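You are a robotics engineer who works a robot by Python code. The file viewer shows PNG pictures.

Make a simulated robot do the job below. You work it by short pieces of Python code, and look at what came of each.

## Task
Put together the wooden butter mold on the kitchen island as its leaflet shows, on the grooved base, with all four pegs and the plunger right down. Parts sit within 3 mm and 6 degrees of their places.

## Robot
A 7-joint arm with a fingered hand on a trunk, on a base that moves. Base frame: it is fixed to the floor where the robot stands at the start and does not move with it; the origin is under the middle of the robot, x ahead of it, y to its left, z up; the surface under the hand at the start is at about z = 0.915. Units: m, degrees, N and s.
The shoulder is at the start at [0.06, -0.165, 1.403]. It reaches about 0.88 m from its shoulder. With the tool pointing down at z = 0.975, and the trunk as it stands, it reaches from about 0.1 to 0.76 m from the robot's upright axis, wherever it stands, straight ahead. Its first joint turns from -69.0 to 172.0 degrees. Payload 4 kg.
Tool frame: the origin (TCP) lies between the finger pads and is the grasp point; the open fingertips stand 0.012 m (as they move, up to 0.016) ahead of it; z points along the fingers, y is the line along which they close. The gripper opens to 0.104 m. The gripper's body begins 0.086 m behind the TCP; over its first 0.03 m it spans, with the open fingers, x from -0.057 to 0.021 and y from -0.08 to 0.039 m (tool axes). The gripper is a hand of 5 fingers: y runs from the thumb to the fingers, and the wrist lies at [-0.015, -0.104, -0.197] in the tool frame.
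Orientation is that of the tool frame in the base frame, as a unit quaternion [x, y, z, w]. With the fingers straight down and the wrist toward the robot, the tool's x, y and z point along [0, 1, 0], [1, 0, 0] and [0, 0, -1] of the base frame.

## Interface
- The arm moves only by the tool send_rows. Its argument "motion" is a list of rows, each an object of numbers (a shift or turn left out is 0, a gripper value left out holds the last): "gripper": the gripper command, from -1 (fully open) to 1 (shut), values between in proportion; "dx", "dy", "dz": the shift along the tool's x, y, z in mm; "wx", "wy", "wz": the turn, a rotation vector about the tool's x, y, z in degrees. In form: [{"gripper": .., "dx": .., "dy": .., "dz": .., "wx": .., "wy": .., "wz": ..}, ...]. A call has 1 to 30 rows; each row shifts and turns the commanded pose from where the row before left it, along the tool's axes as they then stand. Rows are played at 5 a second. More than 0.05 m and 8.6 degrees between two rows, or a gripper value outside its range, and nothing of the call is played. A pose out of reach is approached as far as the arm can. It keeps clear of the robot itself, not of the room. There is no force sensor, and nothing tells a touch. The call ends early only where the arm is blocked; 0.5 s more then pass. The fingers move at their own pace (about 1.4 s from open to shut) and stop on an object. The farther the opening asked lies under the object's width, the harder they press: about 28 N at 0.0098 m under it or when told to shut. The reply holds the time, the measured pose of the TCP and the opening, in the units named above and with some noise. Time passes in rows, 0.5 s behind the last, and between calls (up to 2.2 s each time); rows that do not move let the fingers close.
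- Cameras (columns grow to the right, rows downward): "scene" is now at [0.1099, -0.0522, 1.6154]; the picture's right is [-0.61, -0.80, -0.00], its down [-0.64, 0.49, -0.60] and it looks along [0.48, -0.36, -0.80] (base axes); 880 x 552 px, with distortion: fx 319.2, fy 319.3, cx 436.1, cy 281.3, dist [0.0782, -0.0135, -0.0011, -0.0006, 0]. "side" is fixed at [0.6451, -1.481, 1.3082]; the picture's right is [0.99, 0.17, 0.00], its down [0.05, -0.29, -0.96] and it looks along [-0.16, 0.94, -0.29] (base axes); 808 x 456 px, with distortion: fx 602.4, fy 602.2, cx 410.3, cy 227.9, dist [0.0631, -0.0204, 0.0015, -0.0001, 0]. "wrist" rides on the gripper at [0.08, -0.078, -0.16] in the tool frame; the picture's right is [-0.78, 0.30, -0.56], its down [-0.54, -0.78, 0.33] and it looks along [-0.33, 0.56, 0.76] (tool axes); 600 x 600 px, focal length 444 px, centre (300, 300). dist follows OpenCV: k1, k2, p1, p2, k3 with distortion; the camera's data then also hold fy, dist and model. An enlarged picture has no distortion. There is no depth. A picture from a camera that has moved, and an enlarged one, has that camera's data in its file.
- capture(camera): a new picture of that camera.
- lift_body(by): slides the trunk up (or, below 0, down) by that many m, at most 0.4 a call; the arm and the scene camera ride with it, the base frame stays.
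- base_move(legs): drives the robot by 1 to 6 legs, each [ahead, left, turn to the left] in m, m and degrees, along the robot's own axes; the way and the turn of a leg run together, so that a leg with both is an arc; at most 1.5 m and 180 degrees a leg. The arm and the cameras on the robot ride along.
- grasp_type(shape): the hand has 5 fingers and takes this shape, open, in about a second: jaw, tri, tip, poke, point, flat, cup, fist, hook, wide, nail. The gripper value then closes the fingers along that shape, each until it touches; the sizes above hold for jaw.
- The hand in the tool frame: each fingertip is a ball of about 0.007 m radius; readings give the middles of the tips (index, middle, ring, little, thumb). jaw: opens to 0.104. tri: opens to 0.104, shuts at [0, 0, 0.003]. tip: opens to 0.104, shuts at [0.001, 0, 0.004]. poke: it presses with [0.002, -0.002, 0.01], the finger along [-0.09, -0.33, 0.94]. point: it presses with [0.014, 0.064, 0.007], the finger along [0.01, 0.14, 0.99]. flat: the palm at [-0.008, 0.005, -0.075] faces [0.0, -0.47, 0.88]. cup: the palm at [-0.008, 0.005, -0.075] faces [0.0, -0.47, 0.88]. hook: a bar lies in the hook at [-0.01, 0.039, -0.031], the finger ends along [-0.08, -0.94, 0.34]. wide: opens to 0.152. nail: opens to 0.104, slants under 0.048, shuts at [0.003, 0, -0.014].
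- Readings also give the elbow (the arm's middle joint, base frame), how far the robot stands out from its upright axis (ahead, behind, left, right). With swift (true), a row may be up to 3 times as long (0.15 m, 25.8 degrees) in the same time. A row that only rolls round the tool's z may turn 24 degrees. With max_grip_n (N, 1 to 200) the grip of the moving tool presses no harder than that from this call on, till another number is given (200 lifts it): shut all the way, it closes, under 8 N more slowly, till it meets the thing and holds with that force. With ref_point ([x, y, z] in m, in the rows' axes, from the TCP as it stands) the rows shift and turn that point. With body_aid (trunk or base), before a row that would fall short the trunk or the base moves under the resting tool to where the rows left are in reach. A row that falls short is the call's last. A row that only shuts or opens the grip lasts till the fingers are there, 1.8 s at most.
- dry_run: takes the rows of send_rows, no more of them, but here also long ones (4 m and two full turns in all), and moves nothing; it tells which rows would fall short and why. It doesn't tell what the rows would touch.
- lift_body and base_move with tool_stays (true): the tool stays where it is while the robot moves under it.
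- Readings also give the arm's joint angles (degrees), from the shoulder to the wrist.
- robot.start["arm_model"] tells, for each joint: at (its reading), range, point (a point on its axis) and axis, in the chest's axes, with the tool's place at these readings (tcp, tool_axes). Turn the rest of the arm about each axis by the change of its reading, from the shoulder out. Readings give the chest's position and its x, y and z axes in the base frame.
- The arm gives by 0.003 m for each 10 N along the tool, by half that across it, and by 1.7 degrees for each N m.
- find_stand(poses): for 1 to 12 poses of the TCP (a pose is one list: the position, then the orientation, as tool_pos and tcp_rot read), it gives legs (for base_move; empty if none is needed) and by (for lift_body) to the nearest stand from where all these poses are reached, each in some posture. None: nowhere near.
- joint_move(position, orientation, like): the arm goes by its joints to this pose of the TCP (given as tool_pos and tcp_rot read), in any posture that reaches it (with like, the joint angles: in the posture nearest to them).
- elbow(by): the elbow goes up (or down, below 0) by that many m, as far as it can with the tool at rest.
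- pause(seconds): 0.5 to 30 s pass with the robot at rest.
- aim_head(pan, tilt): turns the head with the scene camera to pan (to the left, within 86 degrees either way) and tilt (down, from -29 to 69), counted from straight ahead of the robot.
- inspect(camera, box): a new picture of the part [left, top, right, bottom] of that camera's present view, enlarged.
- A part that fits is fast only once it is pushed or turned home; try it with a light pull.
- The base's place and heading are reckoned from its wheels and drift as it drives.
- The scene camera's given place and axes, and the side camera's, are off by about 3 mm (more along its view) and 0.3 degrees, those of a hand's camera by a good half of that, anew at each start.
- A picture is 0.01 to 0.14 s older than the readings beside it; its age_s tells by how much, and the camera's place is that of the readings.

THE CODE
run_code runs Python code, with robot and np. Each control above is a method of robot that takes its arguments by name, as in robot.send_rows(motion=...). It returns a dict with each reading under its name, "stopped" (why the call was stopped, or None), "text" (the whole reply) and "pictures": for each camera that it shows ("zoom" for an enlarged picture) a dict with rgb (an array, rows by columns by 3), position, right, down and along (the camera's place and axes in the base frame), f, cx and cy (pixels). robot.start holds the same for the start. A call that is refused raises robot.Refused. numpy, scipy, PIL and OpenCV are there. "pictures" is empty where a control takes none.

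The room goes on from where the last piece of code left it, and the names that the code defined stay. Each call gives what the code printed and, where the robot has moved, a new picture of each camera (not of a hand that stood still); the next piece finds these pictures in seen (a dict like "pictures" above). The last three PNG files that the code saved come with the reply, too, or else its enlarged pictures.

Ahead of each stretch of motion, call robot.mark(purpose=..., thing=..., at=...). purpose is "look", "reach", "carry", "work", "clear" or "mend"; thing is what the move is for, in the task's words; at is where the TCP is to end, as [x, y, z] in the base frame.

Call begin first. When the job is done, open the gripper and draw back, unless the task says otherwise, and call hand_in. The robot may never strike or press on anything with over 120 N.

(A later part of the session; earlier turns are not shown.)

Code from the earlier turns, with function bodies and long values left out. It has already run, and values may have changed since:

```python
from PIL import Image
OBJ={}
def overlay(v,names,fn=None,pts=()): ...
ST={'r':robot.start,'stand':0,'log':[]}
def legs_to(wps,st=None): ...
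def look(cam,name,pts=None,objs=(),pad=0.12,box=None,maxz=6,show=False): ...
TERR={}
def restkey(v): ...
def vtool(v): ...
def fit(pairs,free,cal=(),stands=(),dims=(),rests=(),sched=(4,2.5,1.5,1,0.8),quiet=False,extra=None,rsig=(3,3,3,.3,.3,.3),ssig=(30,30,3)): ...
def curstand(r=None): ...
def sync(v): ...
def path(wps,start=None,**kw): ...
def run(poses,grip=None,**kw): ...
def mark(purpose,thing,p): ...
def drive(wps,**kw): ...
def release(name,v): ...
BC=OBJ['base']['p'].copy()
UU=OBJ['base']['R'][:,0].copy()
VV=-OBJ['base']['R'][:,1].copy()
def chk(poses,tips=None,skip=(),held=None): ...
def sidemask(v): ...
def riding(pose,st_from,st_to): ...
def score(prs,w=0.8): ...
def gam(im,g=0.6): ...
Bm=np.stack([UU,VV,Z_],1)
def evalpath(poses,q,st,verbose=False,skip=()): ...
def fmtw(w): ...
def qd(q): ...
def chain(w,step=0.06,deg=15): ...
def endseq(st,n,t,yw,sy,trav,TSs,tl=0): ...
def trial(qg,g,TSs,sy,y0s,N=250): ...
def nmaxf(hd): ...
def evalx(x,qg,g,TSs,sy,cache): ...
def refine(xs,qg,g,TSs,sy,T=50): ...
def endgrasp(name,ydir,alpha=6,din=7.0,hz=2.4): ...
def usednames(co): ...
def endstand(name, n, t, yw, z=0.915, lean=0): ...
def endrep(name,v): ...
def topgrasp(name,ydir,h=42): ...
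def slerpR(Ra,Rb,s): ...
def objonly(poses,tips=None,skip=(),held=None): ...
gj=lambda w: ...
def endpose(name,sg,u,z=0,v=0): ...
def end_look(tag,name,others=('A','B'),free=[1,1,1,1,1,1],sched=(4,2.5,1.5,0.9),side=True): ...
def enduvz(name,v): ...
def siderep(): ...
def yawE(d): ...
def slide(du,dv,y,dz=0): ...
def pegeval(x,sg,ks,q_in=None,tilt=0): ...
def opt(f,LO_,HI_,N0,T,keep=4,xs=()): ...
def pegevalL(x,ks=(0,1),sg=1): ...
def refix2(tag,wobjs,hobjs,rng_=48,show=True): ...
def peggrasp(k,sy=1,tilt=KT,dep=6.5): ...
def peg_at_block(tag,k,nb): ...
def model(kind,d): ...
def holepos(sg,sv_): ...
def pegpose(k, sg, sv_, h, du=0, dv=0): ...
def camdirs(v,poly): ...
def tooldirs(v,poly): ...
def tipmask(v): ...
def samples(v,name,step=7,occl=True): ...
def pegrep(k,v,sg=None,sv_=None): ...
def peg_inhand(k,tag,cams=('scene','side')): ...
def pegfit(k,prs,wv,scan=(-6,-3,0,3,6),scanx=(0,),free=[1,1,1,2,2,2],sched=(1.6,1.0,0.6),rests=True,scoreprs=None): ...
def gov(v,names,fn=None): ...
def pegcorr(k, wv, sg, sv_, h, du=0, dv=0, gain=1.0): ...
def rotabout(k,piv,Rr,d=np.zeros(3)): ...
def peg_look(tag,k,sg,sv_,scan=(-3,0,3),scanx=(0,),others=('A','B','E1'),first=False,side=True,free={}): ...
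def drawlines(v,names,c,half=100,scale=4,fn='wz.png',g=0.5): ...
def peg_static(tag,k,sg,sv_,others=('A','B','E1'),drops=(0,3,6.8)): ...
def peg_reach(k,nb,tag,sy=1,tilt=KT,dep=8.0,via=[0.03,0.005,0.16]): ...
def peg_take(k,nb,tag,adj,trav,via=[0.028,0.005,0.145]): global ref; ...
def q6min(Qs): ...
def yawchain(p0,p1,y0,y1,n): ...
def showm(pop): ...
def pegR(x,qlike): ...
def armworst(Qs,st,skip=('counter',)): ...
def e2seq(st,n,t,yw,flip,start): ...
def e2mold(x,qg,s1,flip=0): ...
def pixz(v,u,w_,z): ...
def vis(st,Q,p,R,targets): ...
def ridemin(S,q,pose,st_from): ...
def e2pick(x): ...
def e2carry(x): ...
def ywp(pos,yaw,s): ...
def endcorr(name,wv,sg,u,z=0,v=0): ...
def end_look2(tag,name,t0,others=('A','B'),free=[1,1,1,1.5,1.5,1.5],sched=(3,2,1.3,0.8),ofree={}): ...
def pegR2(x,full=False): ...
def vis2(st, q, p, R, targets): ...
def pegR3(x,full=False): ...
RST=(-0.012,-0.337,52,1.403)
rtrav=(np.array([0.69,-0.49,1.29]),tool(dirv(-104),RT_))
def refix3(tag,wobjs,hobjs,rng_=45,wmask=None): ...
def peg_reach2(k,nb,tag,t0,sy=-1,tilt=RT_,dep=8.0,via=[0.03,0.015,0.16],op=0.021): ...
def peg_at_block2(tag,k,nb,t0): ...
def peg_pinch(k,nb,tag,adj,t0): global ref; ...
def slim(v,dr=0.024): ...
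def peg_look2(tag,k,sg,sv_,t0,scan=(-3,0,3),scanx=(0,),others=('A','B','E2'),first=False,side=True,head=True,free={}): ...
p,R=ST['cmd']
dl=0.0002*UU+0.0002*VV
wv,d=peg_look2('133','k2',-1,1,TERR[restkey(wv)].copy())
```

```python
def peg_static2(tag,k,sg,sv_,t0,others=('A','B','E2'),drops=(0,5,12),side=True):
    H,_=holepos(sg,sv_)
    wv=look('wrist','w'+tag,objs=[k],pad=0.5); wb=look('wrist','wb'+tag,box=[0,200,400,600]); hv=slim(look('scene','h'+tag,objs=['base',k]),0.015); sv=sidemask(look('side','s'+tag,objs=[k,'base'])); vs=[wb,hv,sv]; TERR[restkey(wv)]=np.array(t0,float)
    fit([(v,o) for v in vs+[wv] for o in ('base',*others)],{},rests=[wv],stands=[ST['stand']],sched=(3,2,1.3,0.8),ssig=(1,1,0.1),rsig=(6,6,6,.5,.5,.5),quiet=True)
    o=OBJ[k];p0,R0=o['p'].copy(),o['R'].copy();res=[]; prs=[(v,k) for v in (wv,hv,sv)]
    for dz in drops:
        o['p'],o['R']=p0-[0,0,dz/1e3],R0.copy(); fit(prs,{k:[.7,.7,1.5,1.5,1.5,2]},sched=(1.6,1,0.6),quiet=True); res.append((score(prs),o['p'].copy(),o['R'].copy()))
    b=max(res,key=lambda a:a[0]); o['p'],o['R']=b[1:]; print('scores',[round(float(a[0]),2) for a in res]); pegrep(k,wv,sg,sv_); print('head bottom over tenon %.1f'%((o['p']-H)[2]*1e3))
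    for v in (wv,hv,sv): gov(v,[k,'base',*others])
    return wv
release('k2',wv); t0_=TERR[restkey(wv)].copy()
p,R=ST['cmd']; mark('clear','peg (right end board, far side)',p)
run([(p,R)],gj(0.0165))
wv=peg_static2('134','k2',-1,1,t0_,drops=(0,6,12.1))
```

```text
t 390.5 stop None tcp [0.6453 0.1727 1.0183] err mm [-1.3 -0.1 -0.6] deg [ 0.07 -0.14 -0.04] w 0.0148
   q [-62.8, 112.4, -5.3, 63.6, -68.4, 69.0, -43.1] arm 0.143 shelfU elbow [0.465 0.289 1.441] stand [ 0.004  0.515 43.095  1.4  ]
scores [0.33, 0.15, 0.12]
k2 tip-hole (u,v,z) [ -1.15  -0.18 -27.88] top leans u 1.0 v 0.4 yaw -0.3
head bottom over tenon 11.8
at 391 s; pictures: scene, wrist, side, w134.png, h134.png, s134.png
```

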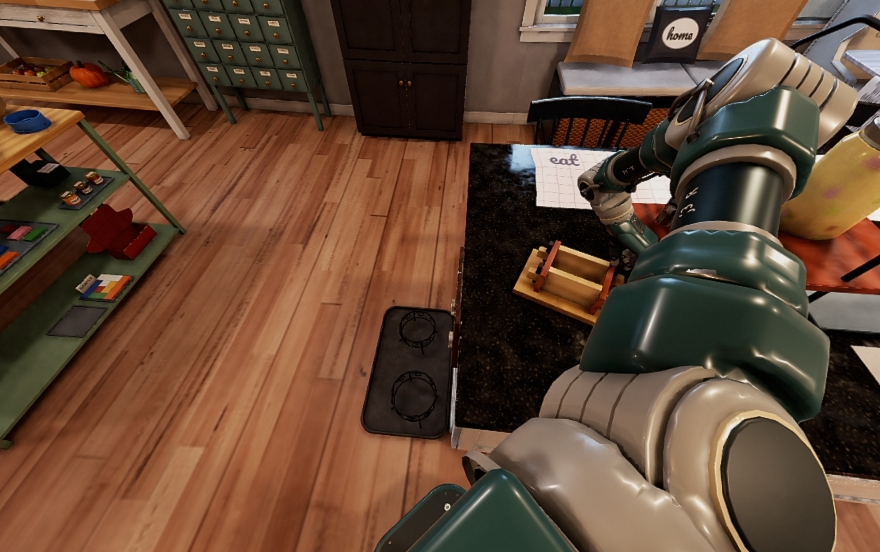

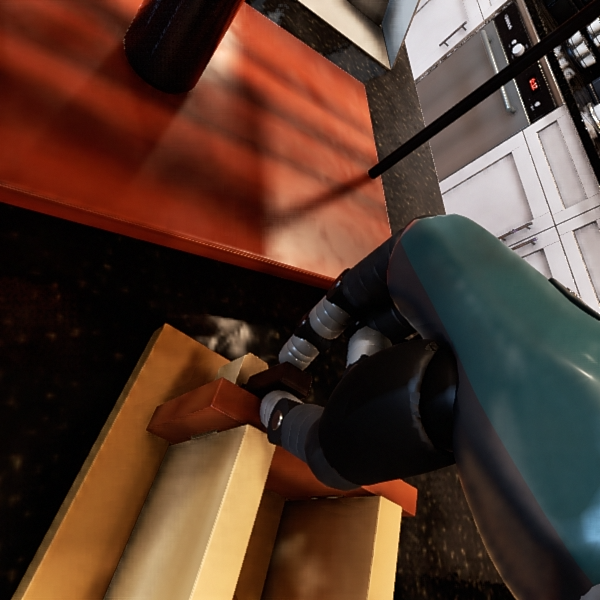

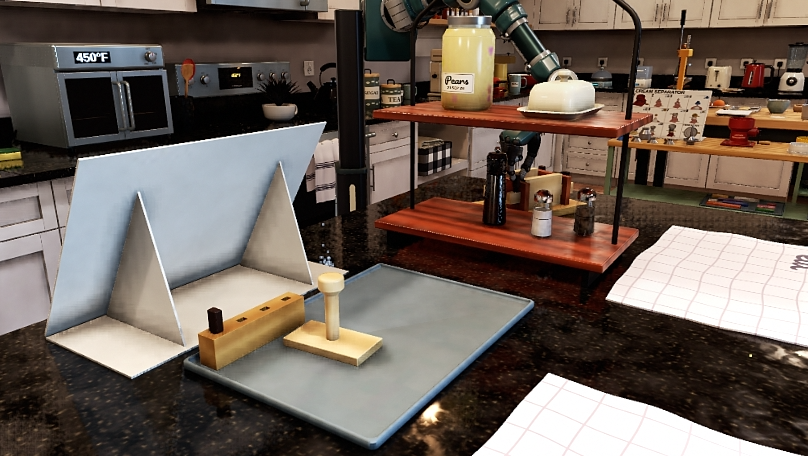

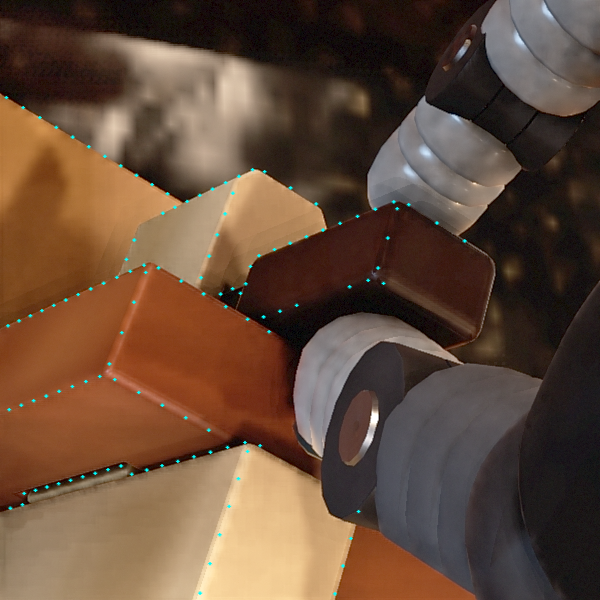

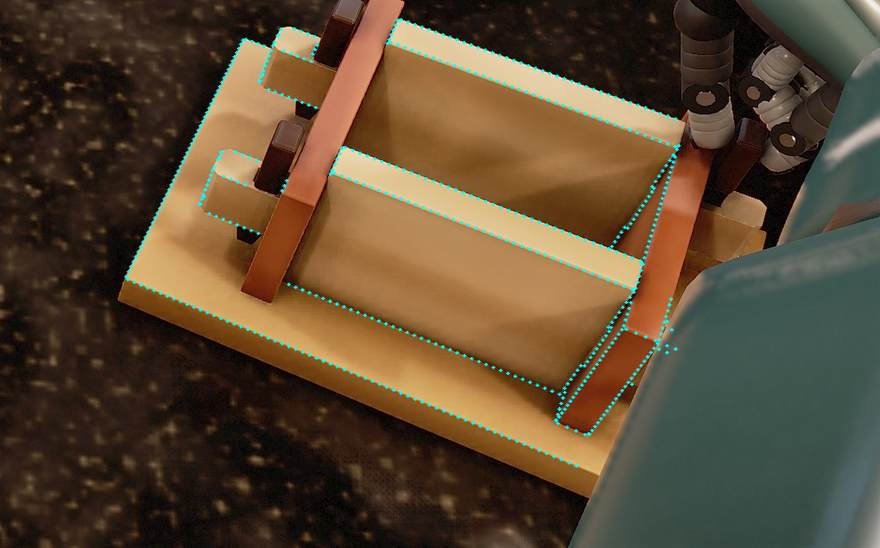

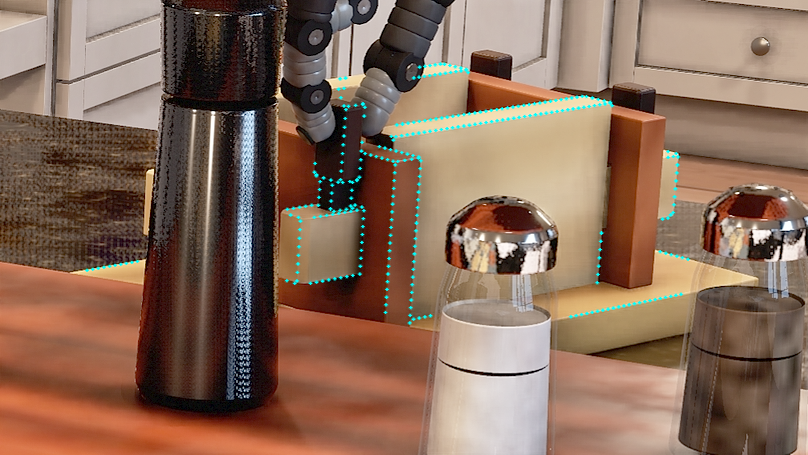

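```python
print(ST['r']['fingertips'])
tp,tR=vtool(wv); o=OBJ['k2']; print(((tp+np.array(ST['r']['fingertips'])[[0,4]]@tR.T-o['p'])@o['R']*1e3).round(1))
a=look('side','sz',objs=['k2'],pad=0.0); Image.fromarray(gam(a.rgb,0.5)).save('o1.png')
a=look('scene','hz',objs=['k2'],pad=0.0); Image.fromarray(gam(a.rgb,0.5)).save('o2.png')
a=look('wrist','wz',objs=['k2'],pad=0.2); Image.fromarray(gam(a.rgb,0.45)).save('o3.png')
```

```text
[[0.0009, 0.0152, 0.0037], [-0.0084, -0.002, -0.0581], [-0.0253, -0.0039, -0.0659], [-0.0376, -0.0053, -0.0716], [0.0001, -0.0114, 0.0027]]
[[-14.4   0.2  20.9]
 [ 12.2   0.6  20.8]]
at 391 s; pictures: o1.png, o2.png, o3.png
```

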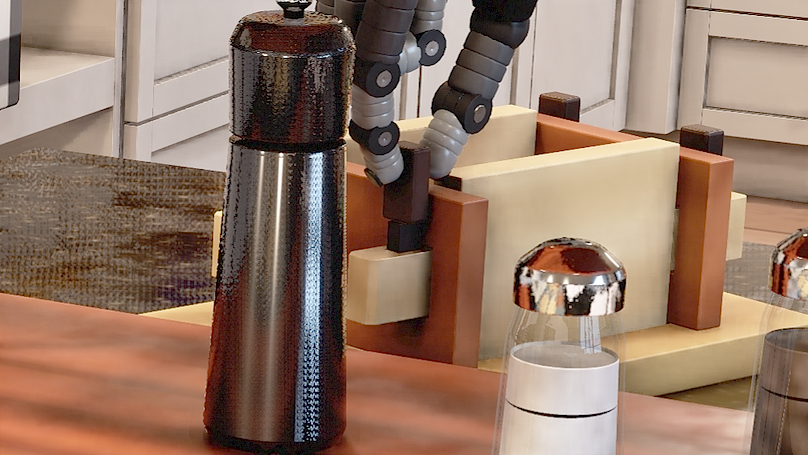

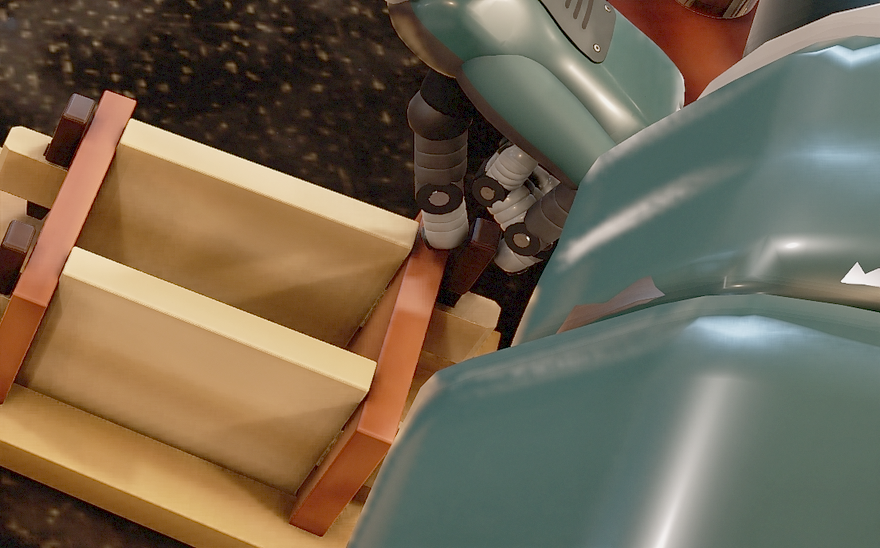

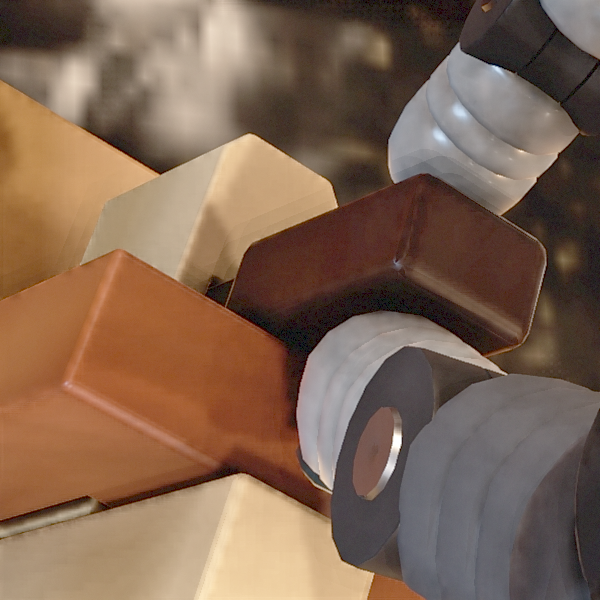

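```python
t0_=TERR[restkey(wv)].copy(); p,R=ST['cmd']
run([(p,R)],gj(0.023))
wv=peg_static2('135','k2',-1,1,t0_,drops=(0,6,11.8)); print(ST['r']['fingertips'])
```

```text
t 391.5 stop None tcp [0.6442 0.1719 1.0178] err mm [-2.4 -0.9 -1. ] deg [ 0.03 -0.2  -0.02] w 0.0234
   q [-62.7, 112.3, -5.4, 63.6, -68.4, 69.1, -43.1] arm 0.141 shelfU elbow [0.464 0.287 1.441] stand [ 0.004  0.515 43.     1.4  ]
scores [0.08, 0.16, 0.32]
k2 tip-hole (u,v,z) [ -0.59   0.04 -39.77] top leans u 1.3 v -0.2 yaw -0.1
head bottom over tenon -0.1
[[0.0002, 0.0189, 0.0038], [-0.0084, -0.0044, -0.0505], [-0.0247, -0.0068, -0.0572], [-0.0365, -0.0082, -0.0637], [-0.0003, -0.0169, 0.0022]]
at 392 s; pictures: scene, wrist, side, w135.png, h135.png, s135.png
```

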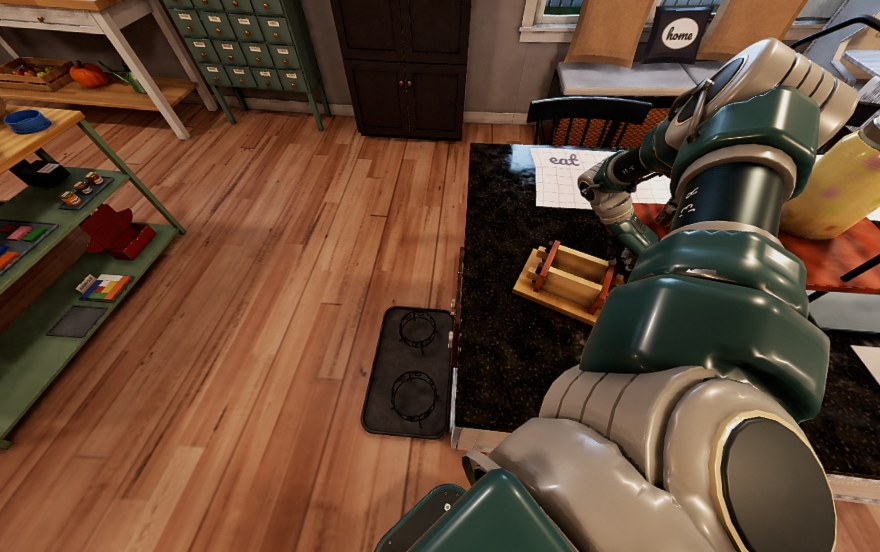

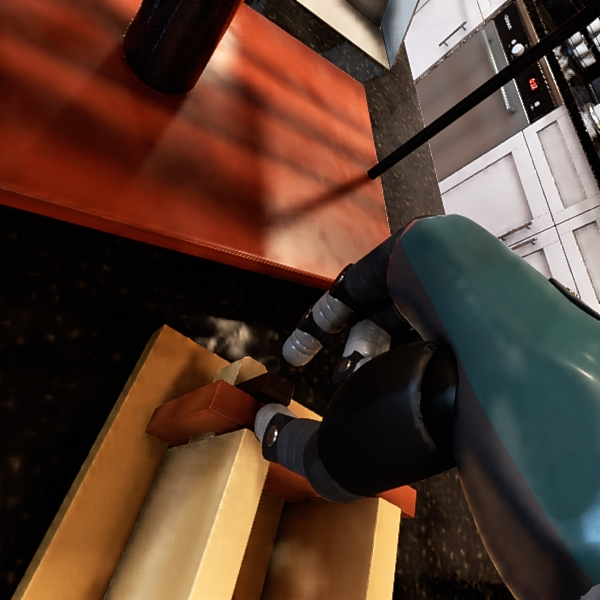

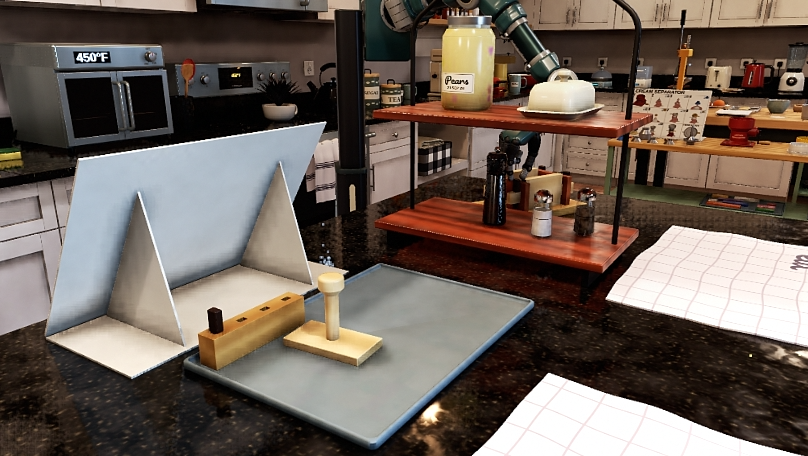

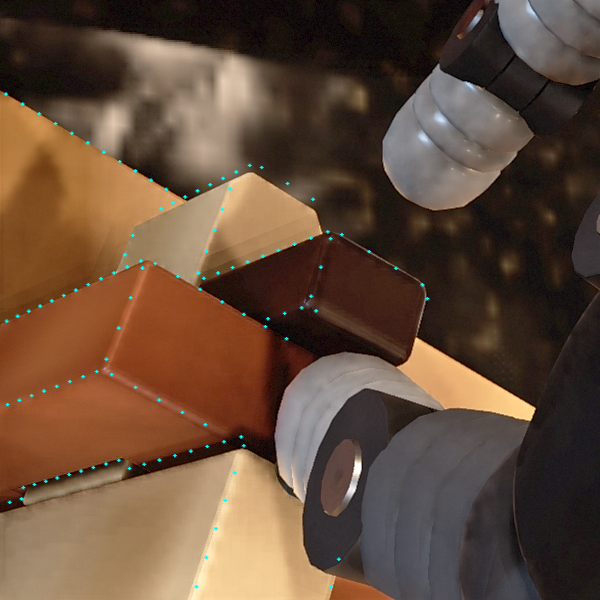

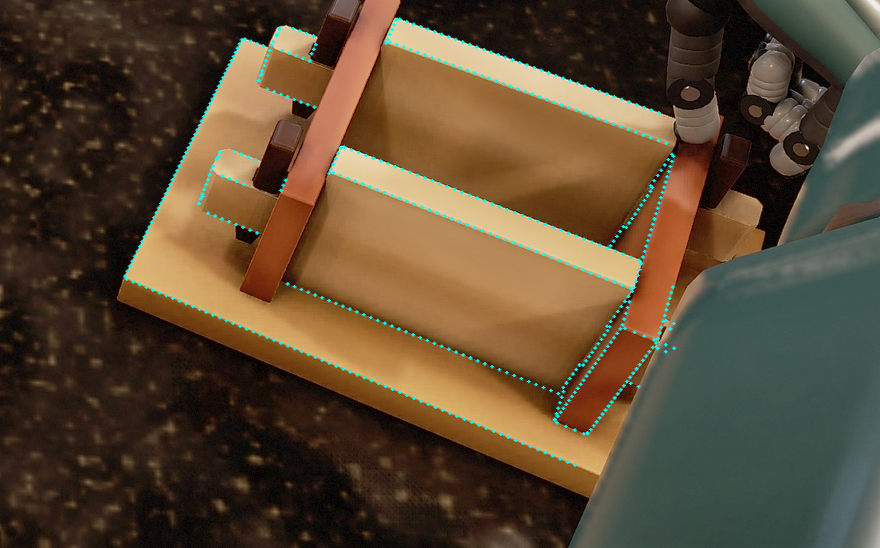

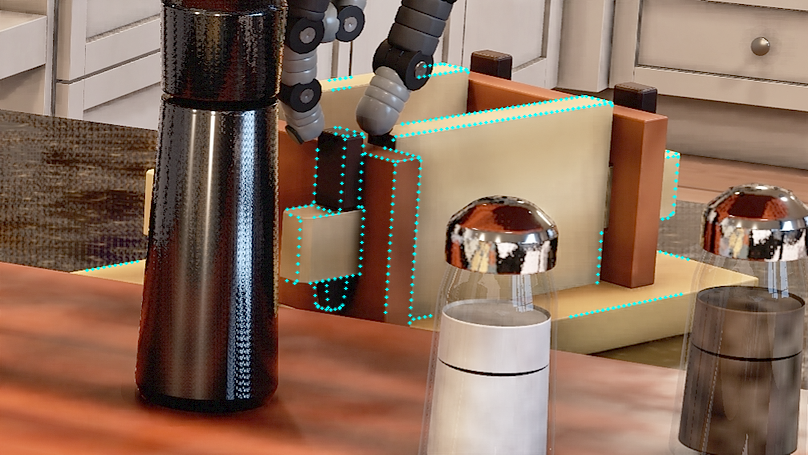

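```python
qcur=np.radians(ST['r']['joint angles']); stc=curstand(); sync(wv); pc,Rc_=ST['cmd']
e=riding(rtrav,RST,stc); print(e[0])
Pl=path([(pc+[0,0,0.025],Rc_),(pc+[0.008,0.04,0.12],Rc_),e],v=0.04,w=7)
q1,w_,a_,_=evalpath(Pl,qcur,stc); print(len(Pl),fmtw(w_),qd(q1)); m_=objonly(Pl); chk(Pl)
BKR=[(-0.385,0.34,45),(-0.385,-0.15,49),RST[:3]]
L,S=legs_to(BKR); rm=ridemin(S,q1,e,stc); print(rm)
assert w_['hand']>0.025 and w_['arm']>0.04 and rm>0.055
mark('clear','peg (right end board, far side)',e[0]); run(Pl)
def survey(tag,names,t0=None,free=[.7,.7,.4,.7,.7,.7],show=True):
    vs=[look('wrist','wr'+tag,objs=['base'],pad=0.05),slim(look('scene','sc'+tag,objs=['base'],pad=0.05),0.01),sidemask(look('side','si'+tag,objs=['base'],pad=0.05))]
    if t0 is not None: TERR[restkey(vs[0])]=np.array(t0,float)
    ev=['base']+list(names)
    fit([(v,o) for v in vs[:2] for o in ev],{},rests=[vs[0]],stands=[ST['stand']],sched=(6,4,2.5,1.5),ssig=(1,1,0.1),rsig=(6,6,6,.5,.5,.5),quiet=True)
    fit([(v,o) for v in vs for o in ev],{k:free for k in names},rests=[vs[0]],stands=[ST['stand']],sched=(2.5,1.5,0.9),ssig=(1,1,0.1),rsig=(6,6,6,.5,.5,.5),quiet=True)
    for k in names: o=OBJ[k]; print(k,'uvz',((o['p']-BC)@Bm*1e3).round(1),'X',(o['R'][:,0]@Bm).round(3),'Z',(o['R'][:,2]@Bm).round(3))
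    if show:
        for v in vs: overlay(v,ev,v.name+'.png')
    return vs
vs=survey('136',['A','B','E1','E2','k0','k1','k2'],TERR[restkey(wv)].copy()); print([((holepos(-1,s)[0]-BC)@Bm*1e3).round(1) for s in (-1,1)])
```

```text
sync [0.644  0.1723 1.0187] terr [-2.07 -1.95 -0.23 -0.1   0.08  0.08]
[0.6731 0.254  1.2873]
9 e 0.000 arm 0.143 jm 8.293 selfc 0.218 hand 0.044 [-22 129 -22  69 -63  94 -53]
k216 k247 k281 k2116 A153 A190 A227 A254 A267
0:k216 1:k247 2:shelfU67 3:shelfU85 4:shelfU101 5:shelfU125 6:shelfU147 7:shelfU165 8:shelfU174
0.07140489857861922
t 394.0 stop None tcp [0.6738 0.2556 1.287 ] err mm [ 0.7  1.6 -0.3] deg [ 0.06  0.16 -0.2 ] w 0.0233
   q [-21.5, 130.2, -22.7, 69.8, -61.5, 93.4, -52.6] arm 0.316 jar elbow [0.41  0.307 1.591] stand [ 0.004  0.515 43.093  1.399]
A uvz [ 0.4 40.7 35.1] X [ 1.     0.003 -0.002] Z [0.002 0.003 1.   ]
B uvz [ -0.2 -39.6  34.9] X [ 1.     0.004 -0.   ] Z [0.    0.005 1.   ]
E1 uvz [67.4  0.9 35.3] X [ 0.005  1.    -0.   ] Z [-0.005  0.     1.   ]
E2 uvz [-68.1   0.2  35.3] X [ 0.003 -1.     0.001] Z [ 0.002 -0.001 -1.   ]
k0 uvz [80.9 41.1 48. ] X [ 1.  0. -0.] Z [ 0.    -0.006  1.   ]
k1 uvz [ 81.1 -39.4  47.8] X [ 1.    -0.013 -0.006] Z [ 0.006 -0.007  1.   ]
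k2 uvz [-81.3  40.4  48.2] X [ 1.     0.006 -0.021] Z [ 0.021 -0.005  1.   ]
[array([-81.1, -39.9,  47.9]), array([-80.5,  40.5,  48.2])]
at 394 s; pictures: scene, wrist, side, wr136.png, sc136.png, si136.png
```

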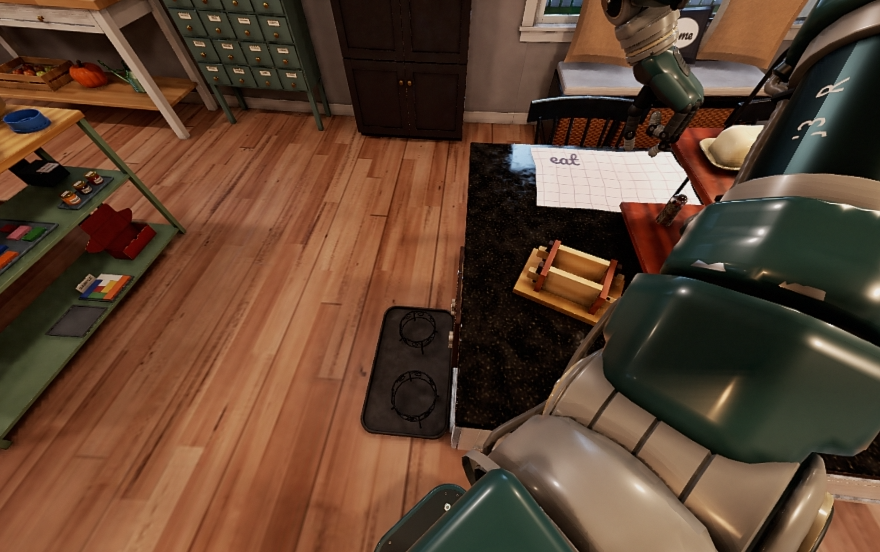

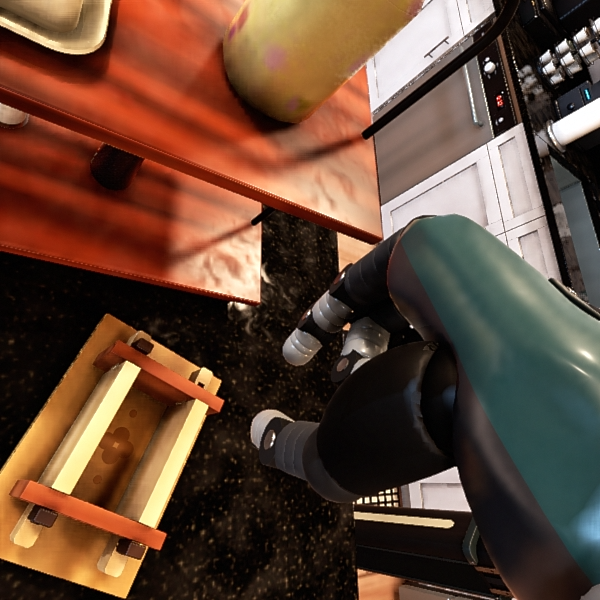

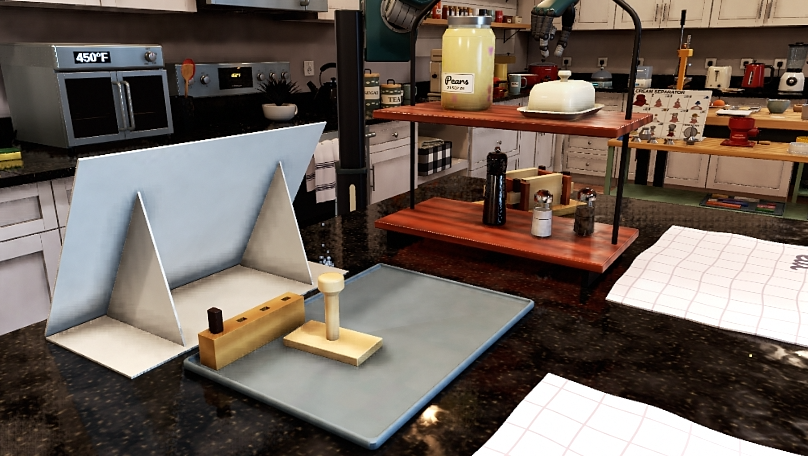

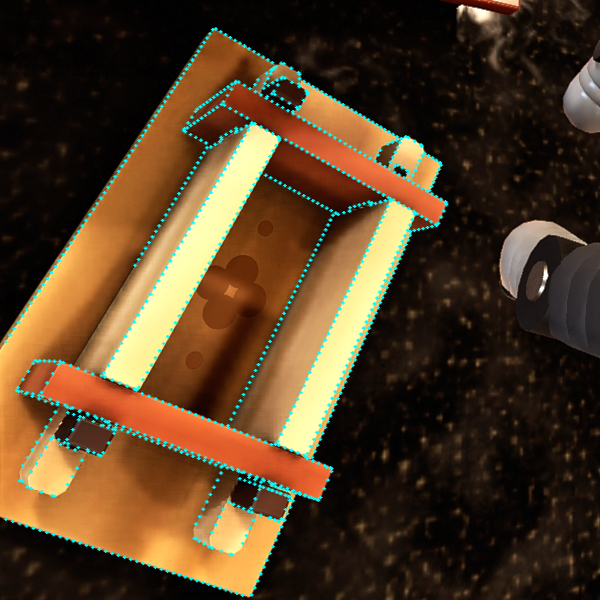

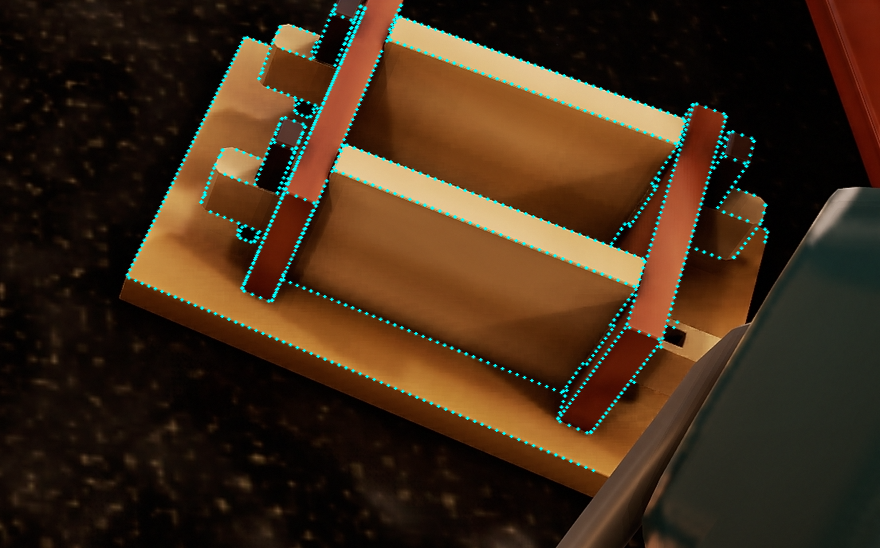

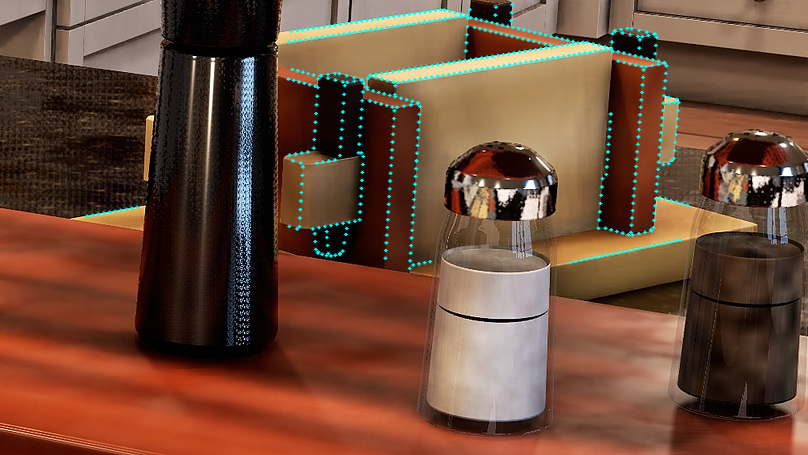

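```python
RST=(-0.012,-0.345,52,1.403); BKR=[(-0.385,0.34,45),(-0.385,-0.15,49),RST[:3]]
print(ridemin(legs_to(BKR)[1],np.radians(ST['r']['joint angles']),ST['cmd'],curstand()))
mark('reach','peg',OBJ['k3']['p']+[0,0,0.025])
drive(BKR)
wv=refix3('137',['P','k3'],['base','B','E1','E2'])
```

```text
0.07155074875399141
legs [[-0.4011, 0.1444, 1.91], [-0.3584, -0.3342, 4.0], [0.0868, -0.4119, 3.0]]
t 403.4 stop None tcp [ 0.7086 -0.4811  1.2879] err mm [0. 0. 0.] deg [0. 0. 0.] w 0.0233
   q [-21.8, 130.6, -23.3, 70.0, -61.0, 92.7, -52.9] arm 0.269 frame elbow [ 0.437 -0.472  1.595] stand [ 0.    -0.34  53.092  1.402]
w137/P:114,0.50 w137/k3:22,0.66 h137/base:98,0.15 h137/B:84,0.23 h137/E1:90,0.23 h137/E2:82,0.13
sync [ 0.6933 -0.5001  1.287 ] terr [-2.71 -1.38 -0.98 -0.01  0.08 -0.02]
drift change [-10.17  -6.05  -0.94] [-0.01  -0.346 52.156  1.402]
at 403 s; pictures: scene, wrist, side, o1.png, o2.png
```

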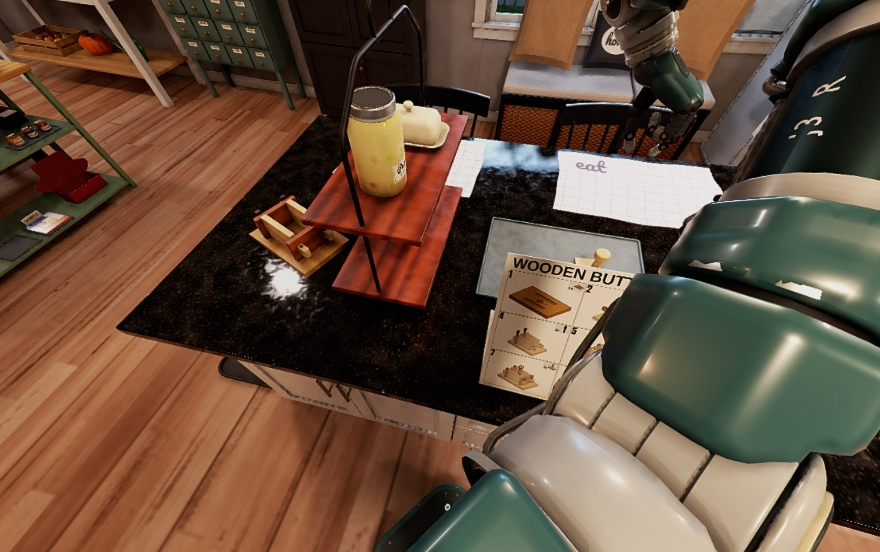

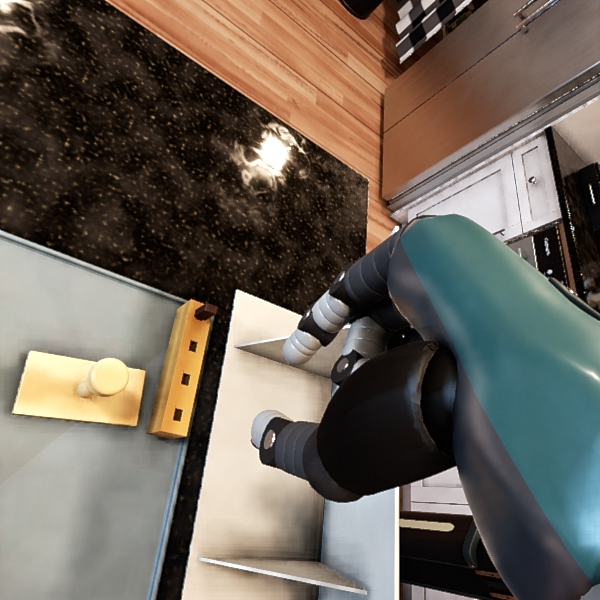

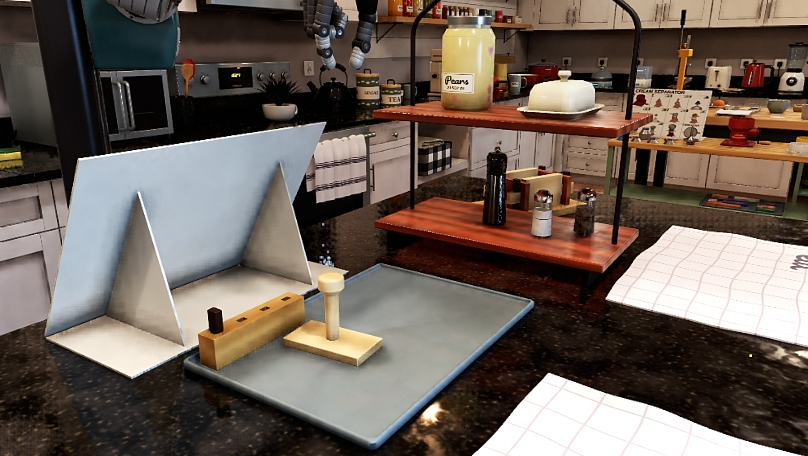

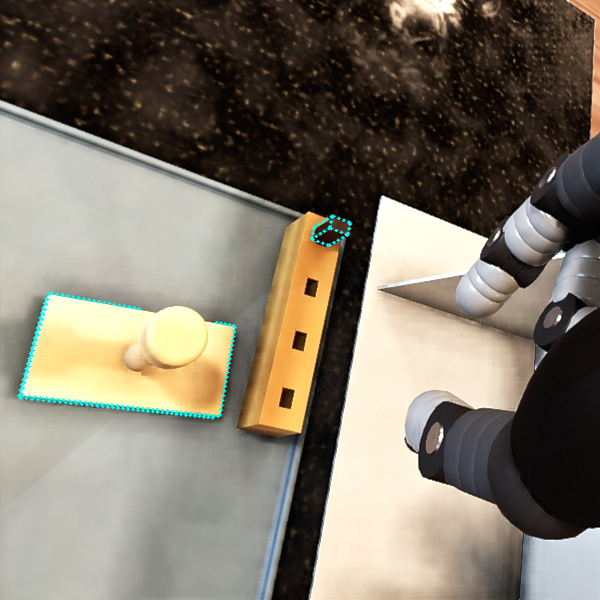

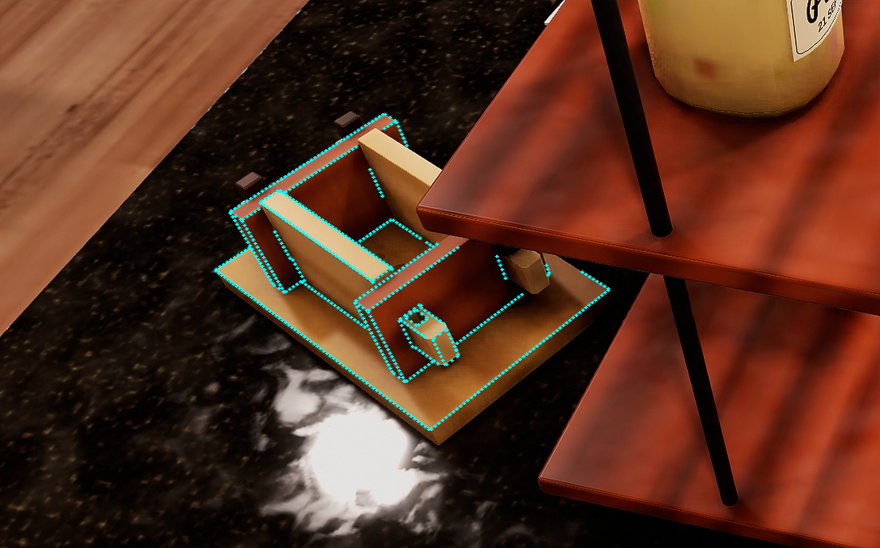

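```python
wv,g=peg_reach2('k3',[],'138',TERR[restkey(wv)].copy(),op=0.023)
```

```text
e 0.000 arm 0.038 jm 18.018 selfc 0.220 hand 0.041
P244 P227 P205 P180 P155 P129 P107 block85 block54 block40 block16
t 406.6 stop None tcp [ 0.6134 -0.6582  1.0143] err mm [ 1.8 -0.1 -0.1] deg [ 0.12  0.02 -0.36] w 0.0233
   q [-9.2, 106.7, -56.4, 85.4, -91.4, 55.3, -43.4] arm 0.050 leaflet elbow [ 0.433 -0.584  1.48 ] stand [-0.01  -0.346 52.156  1.401]
w138/k3:35,0.11 wp138/P:29,0.11
sync [ 0.6138 -0.6589  1.0143] terr [-2.75 -2.17 -0.83 -0.02  0.08  0.34]
to go [ -2.2   0.8 -23.9] 0.11007165338140018
at 407 s; pictures: scene, wrist, side, o0.png, o1.png
```

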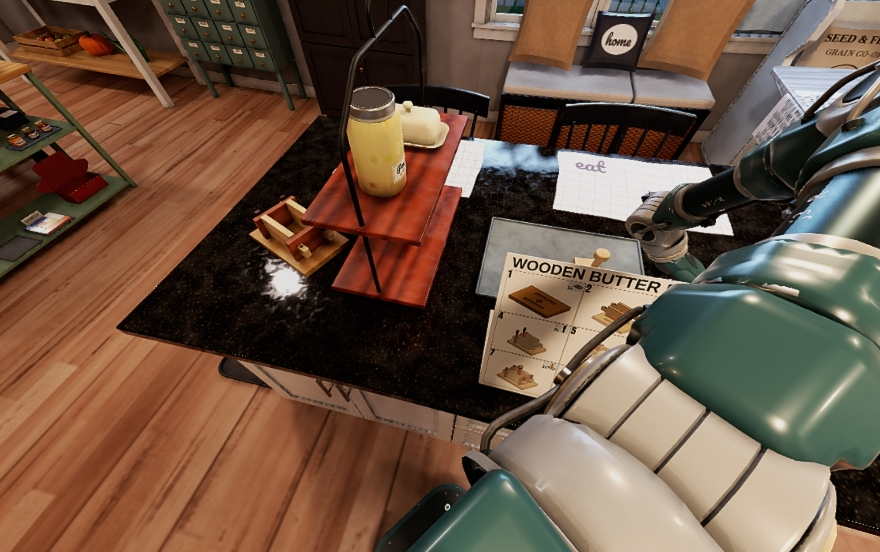

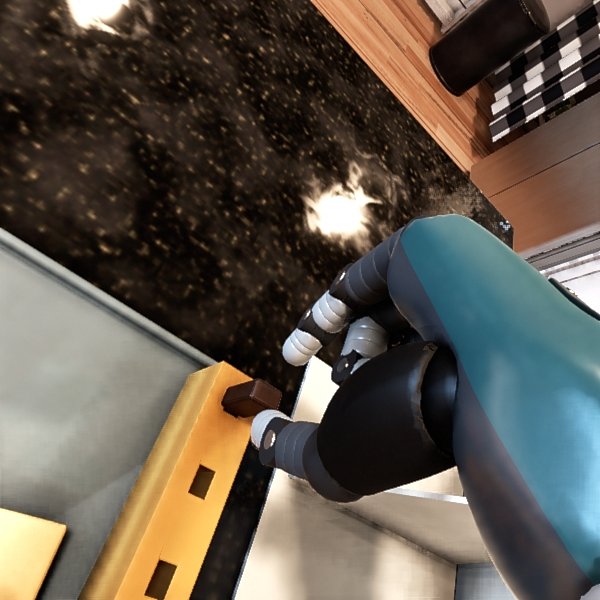

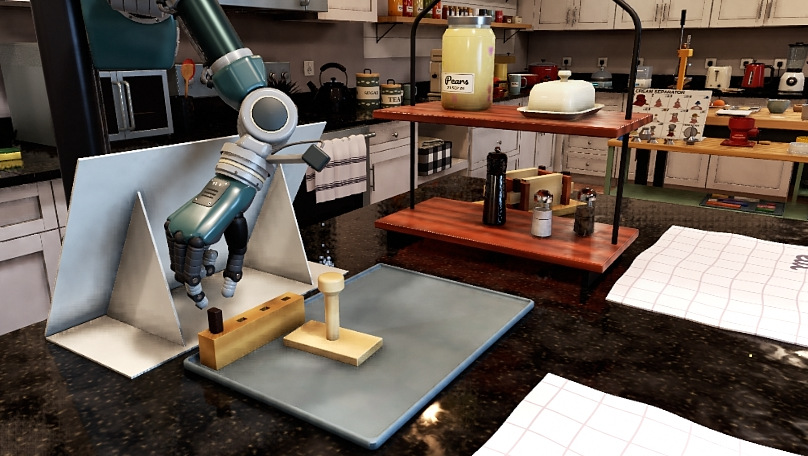

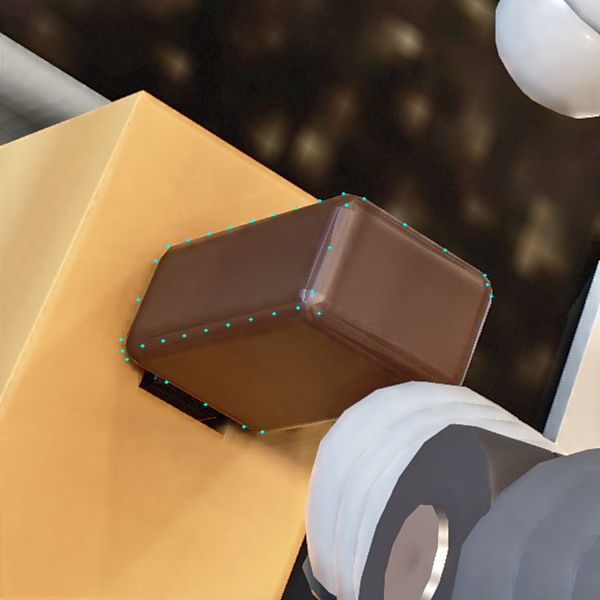

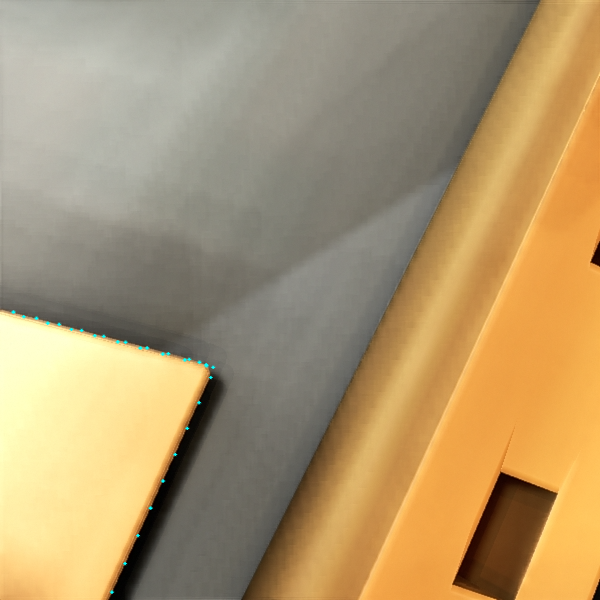

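```python
run(path([(g[0]+[0,0,0.012],g[1]),g],v=0.012,w=3))
wv=peg_at_block2('139','k3',[],TERR[restkey(wv)].copy())
```

```text
t 407.7 stop None tcp [ 0.6108 -0.6569  0.9911] err mm [-0.8  1.2  0.7] deg [0.16 0.05 0.08] w 0.0233
   q [-10.1, 103.1, -54.9, 83.7, -94.2, 55.8, -41.7] arm 0.038 leaflet elbow [ 0.435 -0.588  1.46 ] stand [-0.01  -0.346 52.156  1.401]
w139/k3:33,0.12 wp139/P:28,0.07
true-cmd [-1.   0.7  0.4] tips in peg [[-18.2, 1.4, 21.9], [19.9, 1.5, 22.9]] TIPC [-1.   0.7 22.1]
at 408 s; pictures: scene, wrist, side, o1.png, o2.png
```

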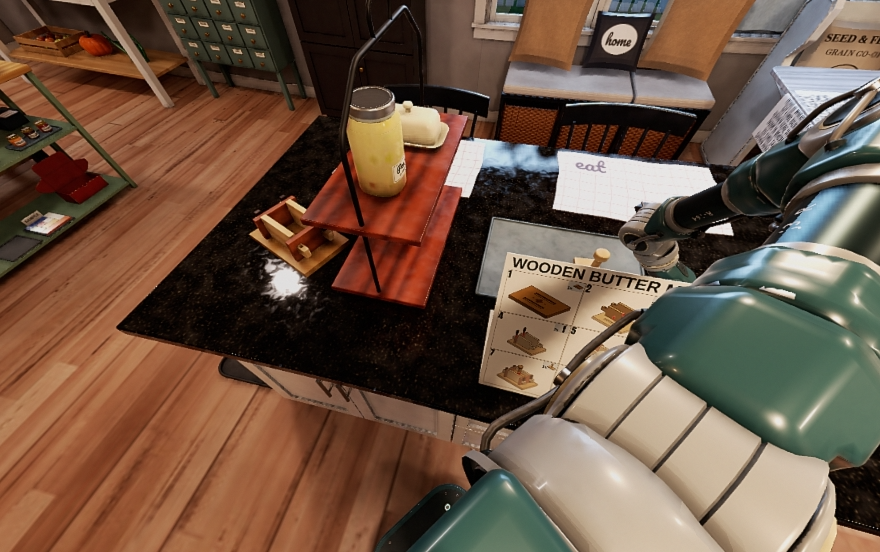

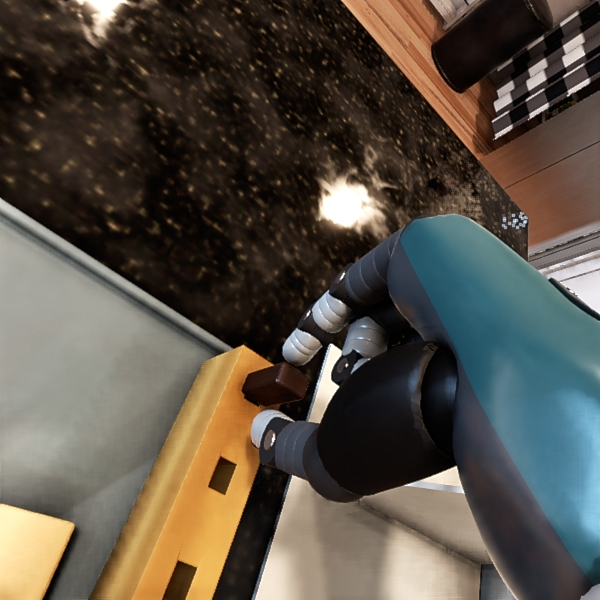

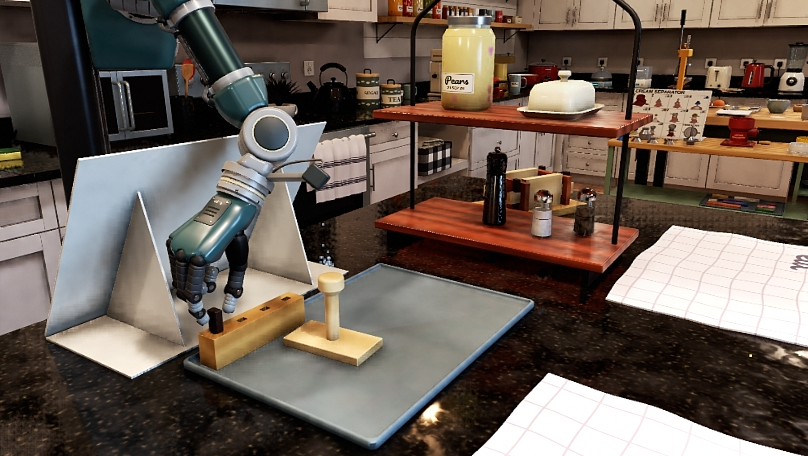

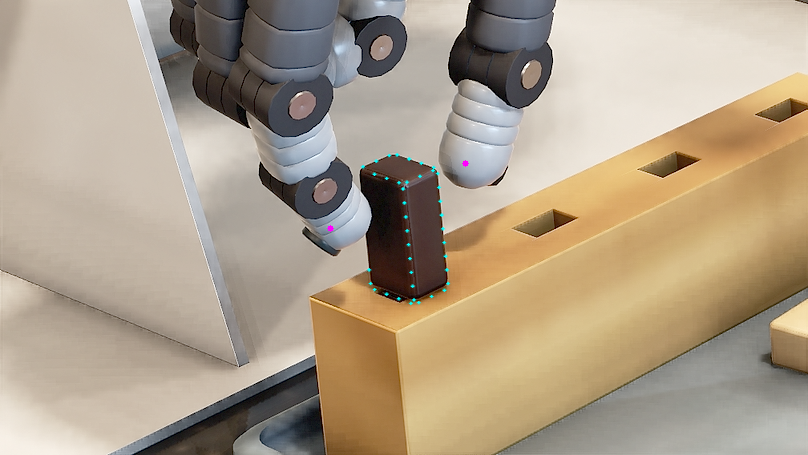

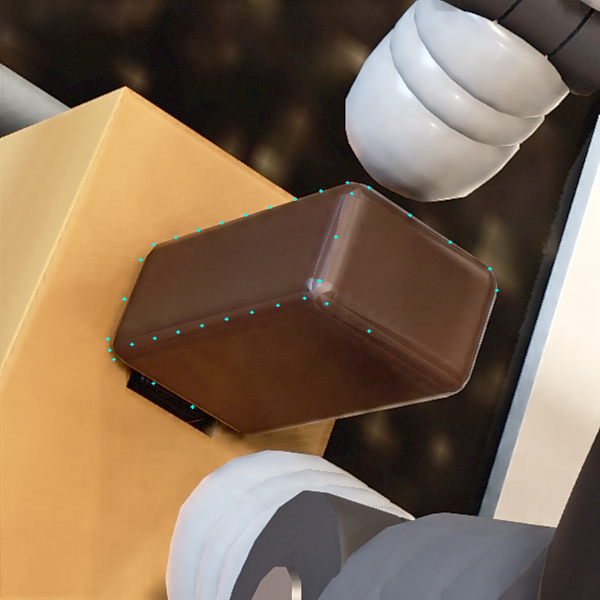

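```python
wv=peg_pinch('k3',[],'140',(0.7,-0.9,-0.2),TERR[restkey(wv)].copy()); print(ST['r']['fingertips'])
```

```text
t 409.2 stop None tcp [ 0.6117 -0.6583  0.9899] err mm [-0.6  0.7 -0.3] deg [0.08 0.06 0.09] w 0.0088
   q [-10.1, 102.9, -54.9, 83.3, -94.2, 55.7, -41.9] arm 0.039 leaflet elbow [ 0.435 -0.589  1.458] stand [-0.01  -0.346 52.156  1.401]
w140/k3:18,0.11 s140/k3:21,0.16 wp140/P:28,0.12
[ 0.6117 -0.6576  0.9651] [ 0.017 -0.004  1.   ]
k3 p [ 2.5 -0.7 23.5] rel rot [0. 0. 0.] tips in part [[-11.5, 0.2, 19.8], [2.9, 8.4, 75.5], [8.1, 1.7, 19.7]]
[[0.0014, 0.0109, 0.0038], [-0.0098, -0.0032, -0.0515], [-0.0253, -0.0066, -0.0601], [-0.0363, -0.008, -0.0656], [-0.0003, -0.0087, 0.0039]]
at 409 s; pictures: scene, wrist, side, o2.png, o1.png
```

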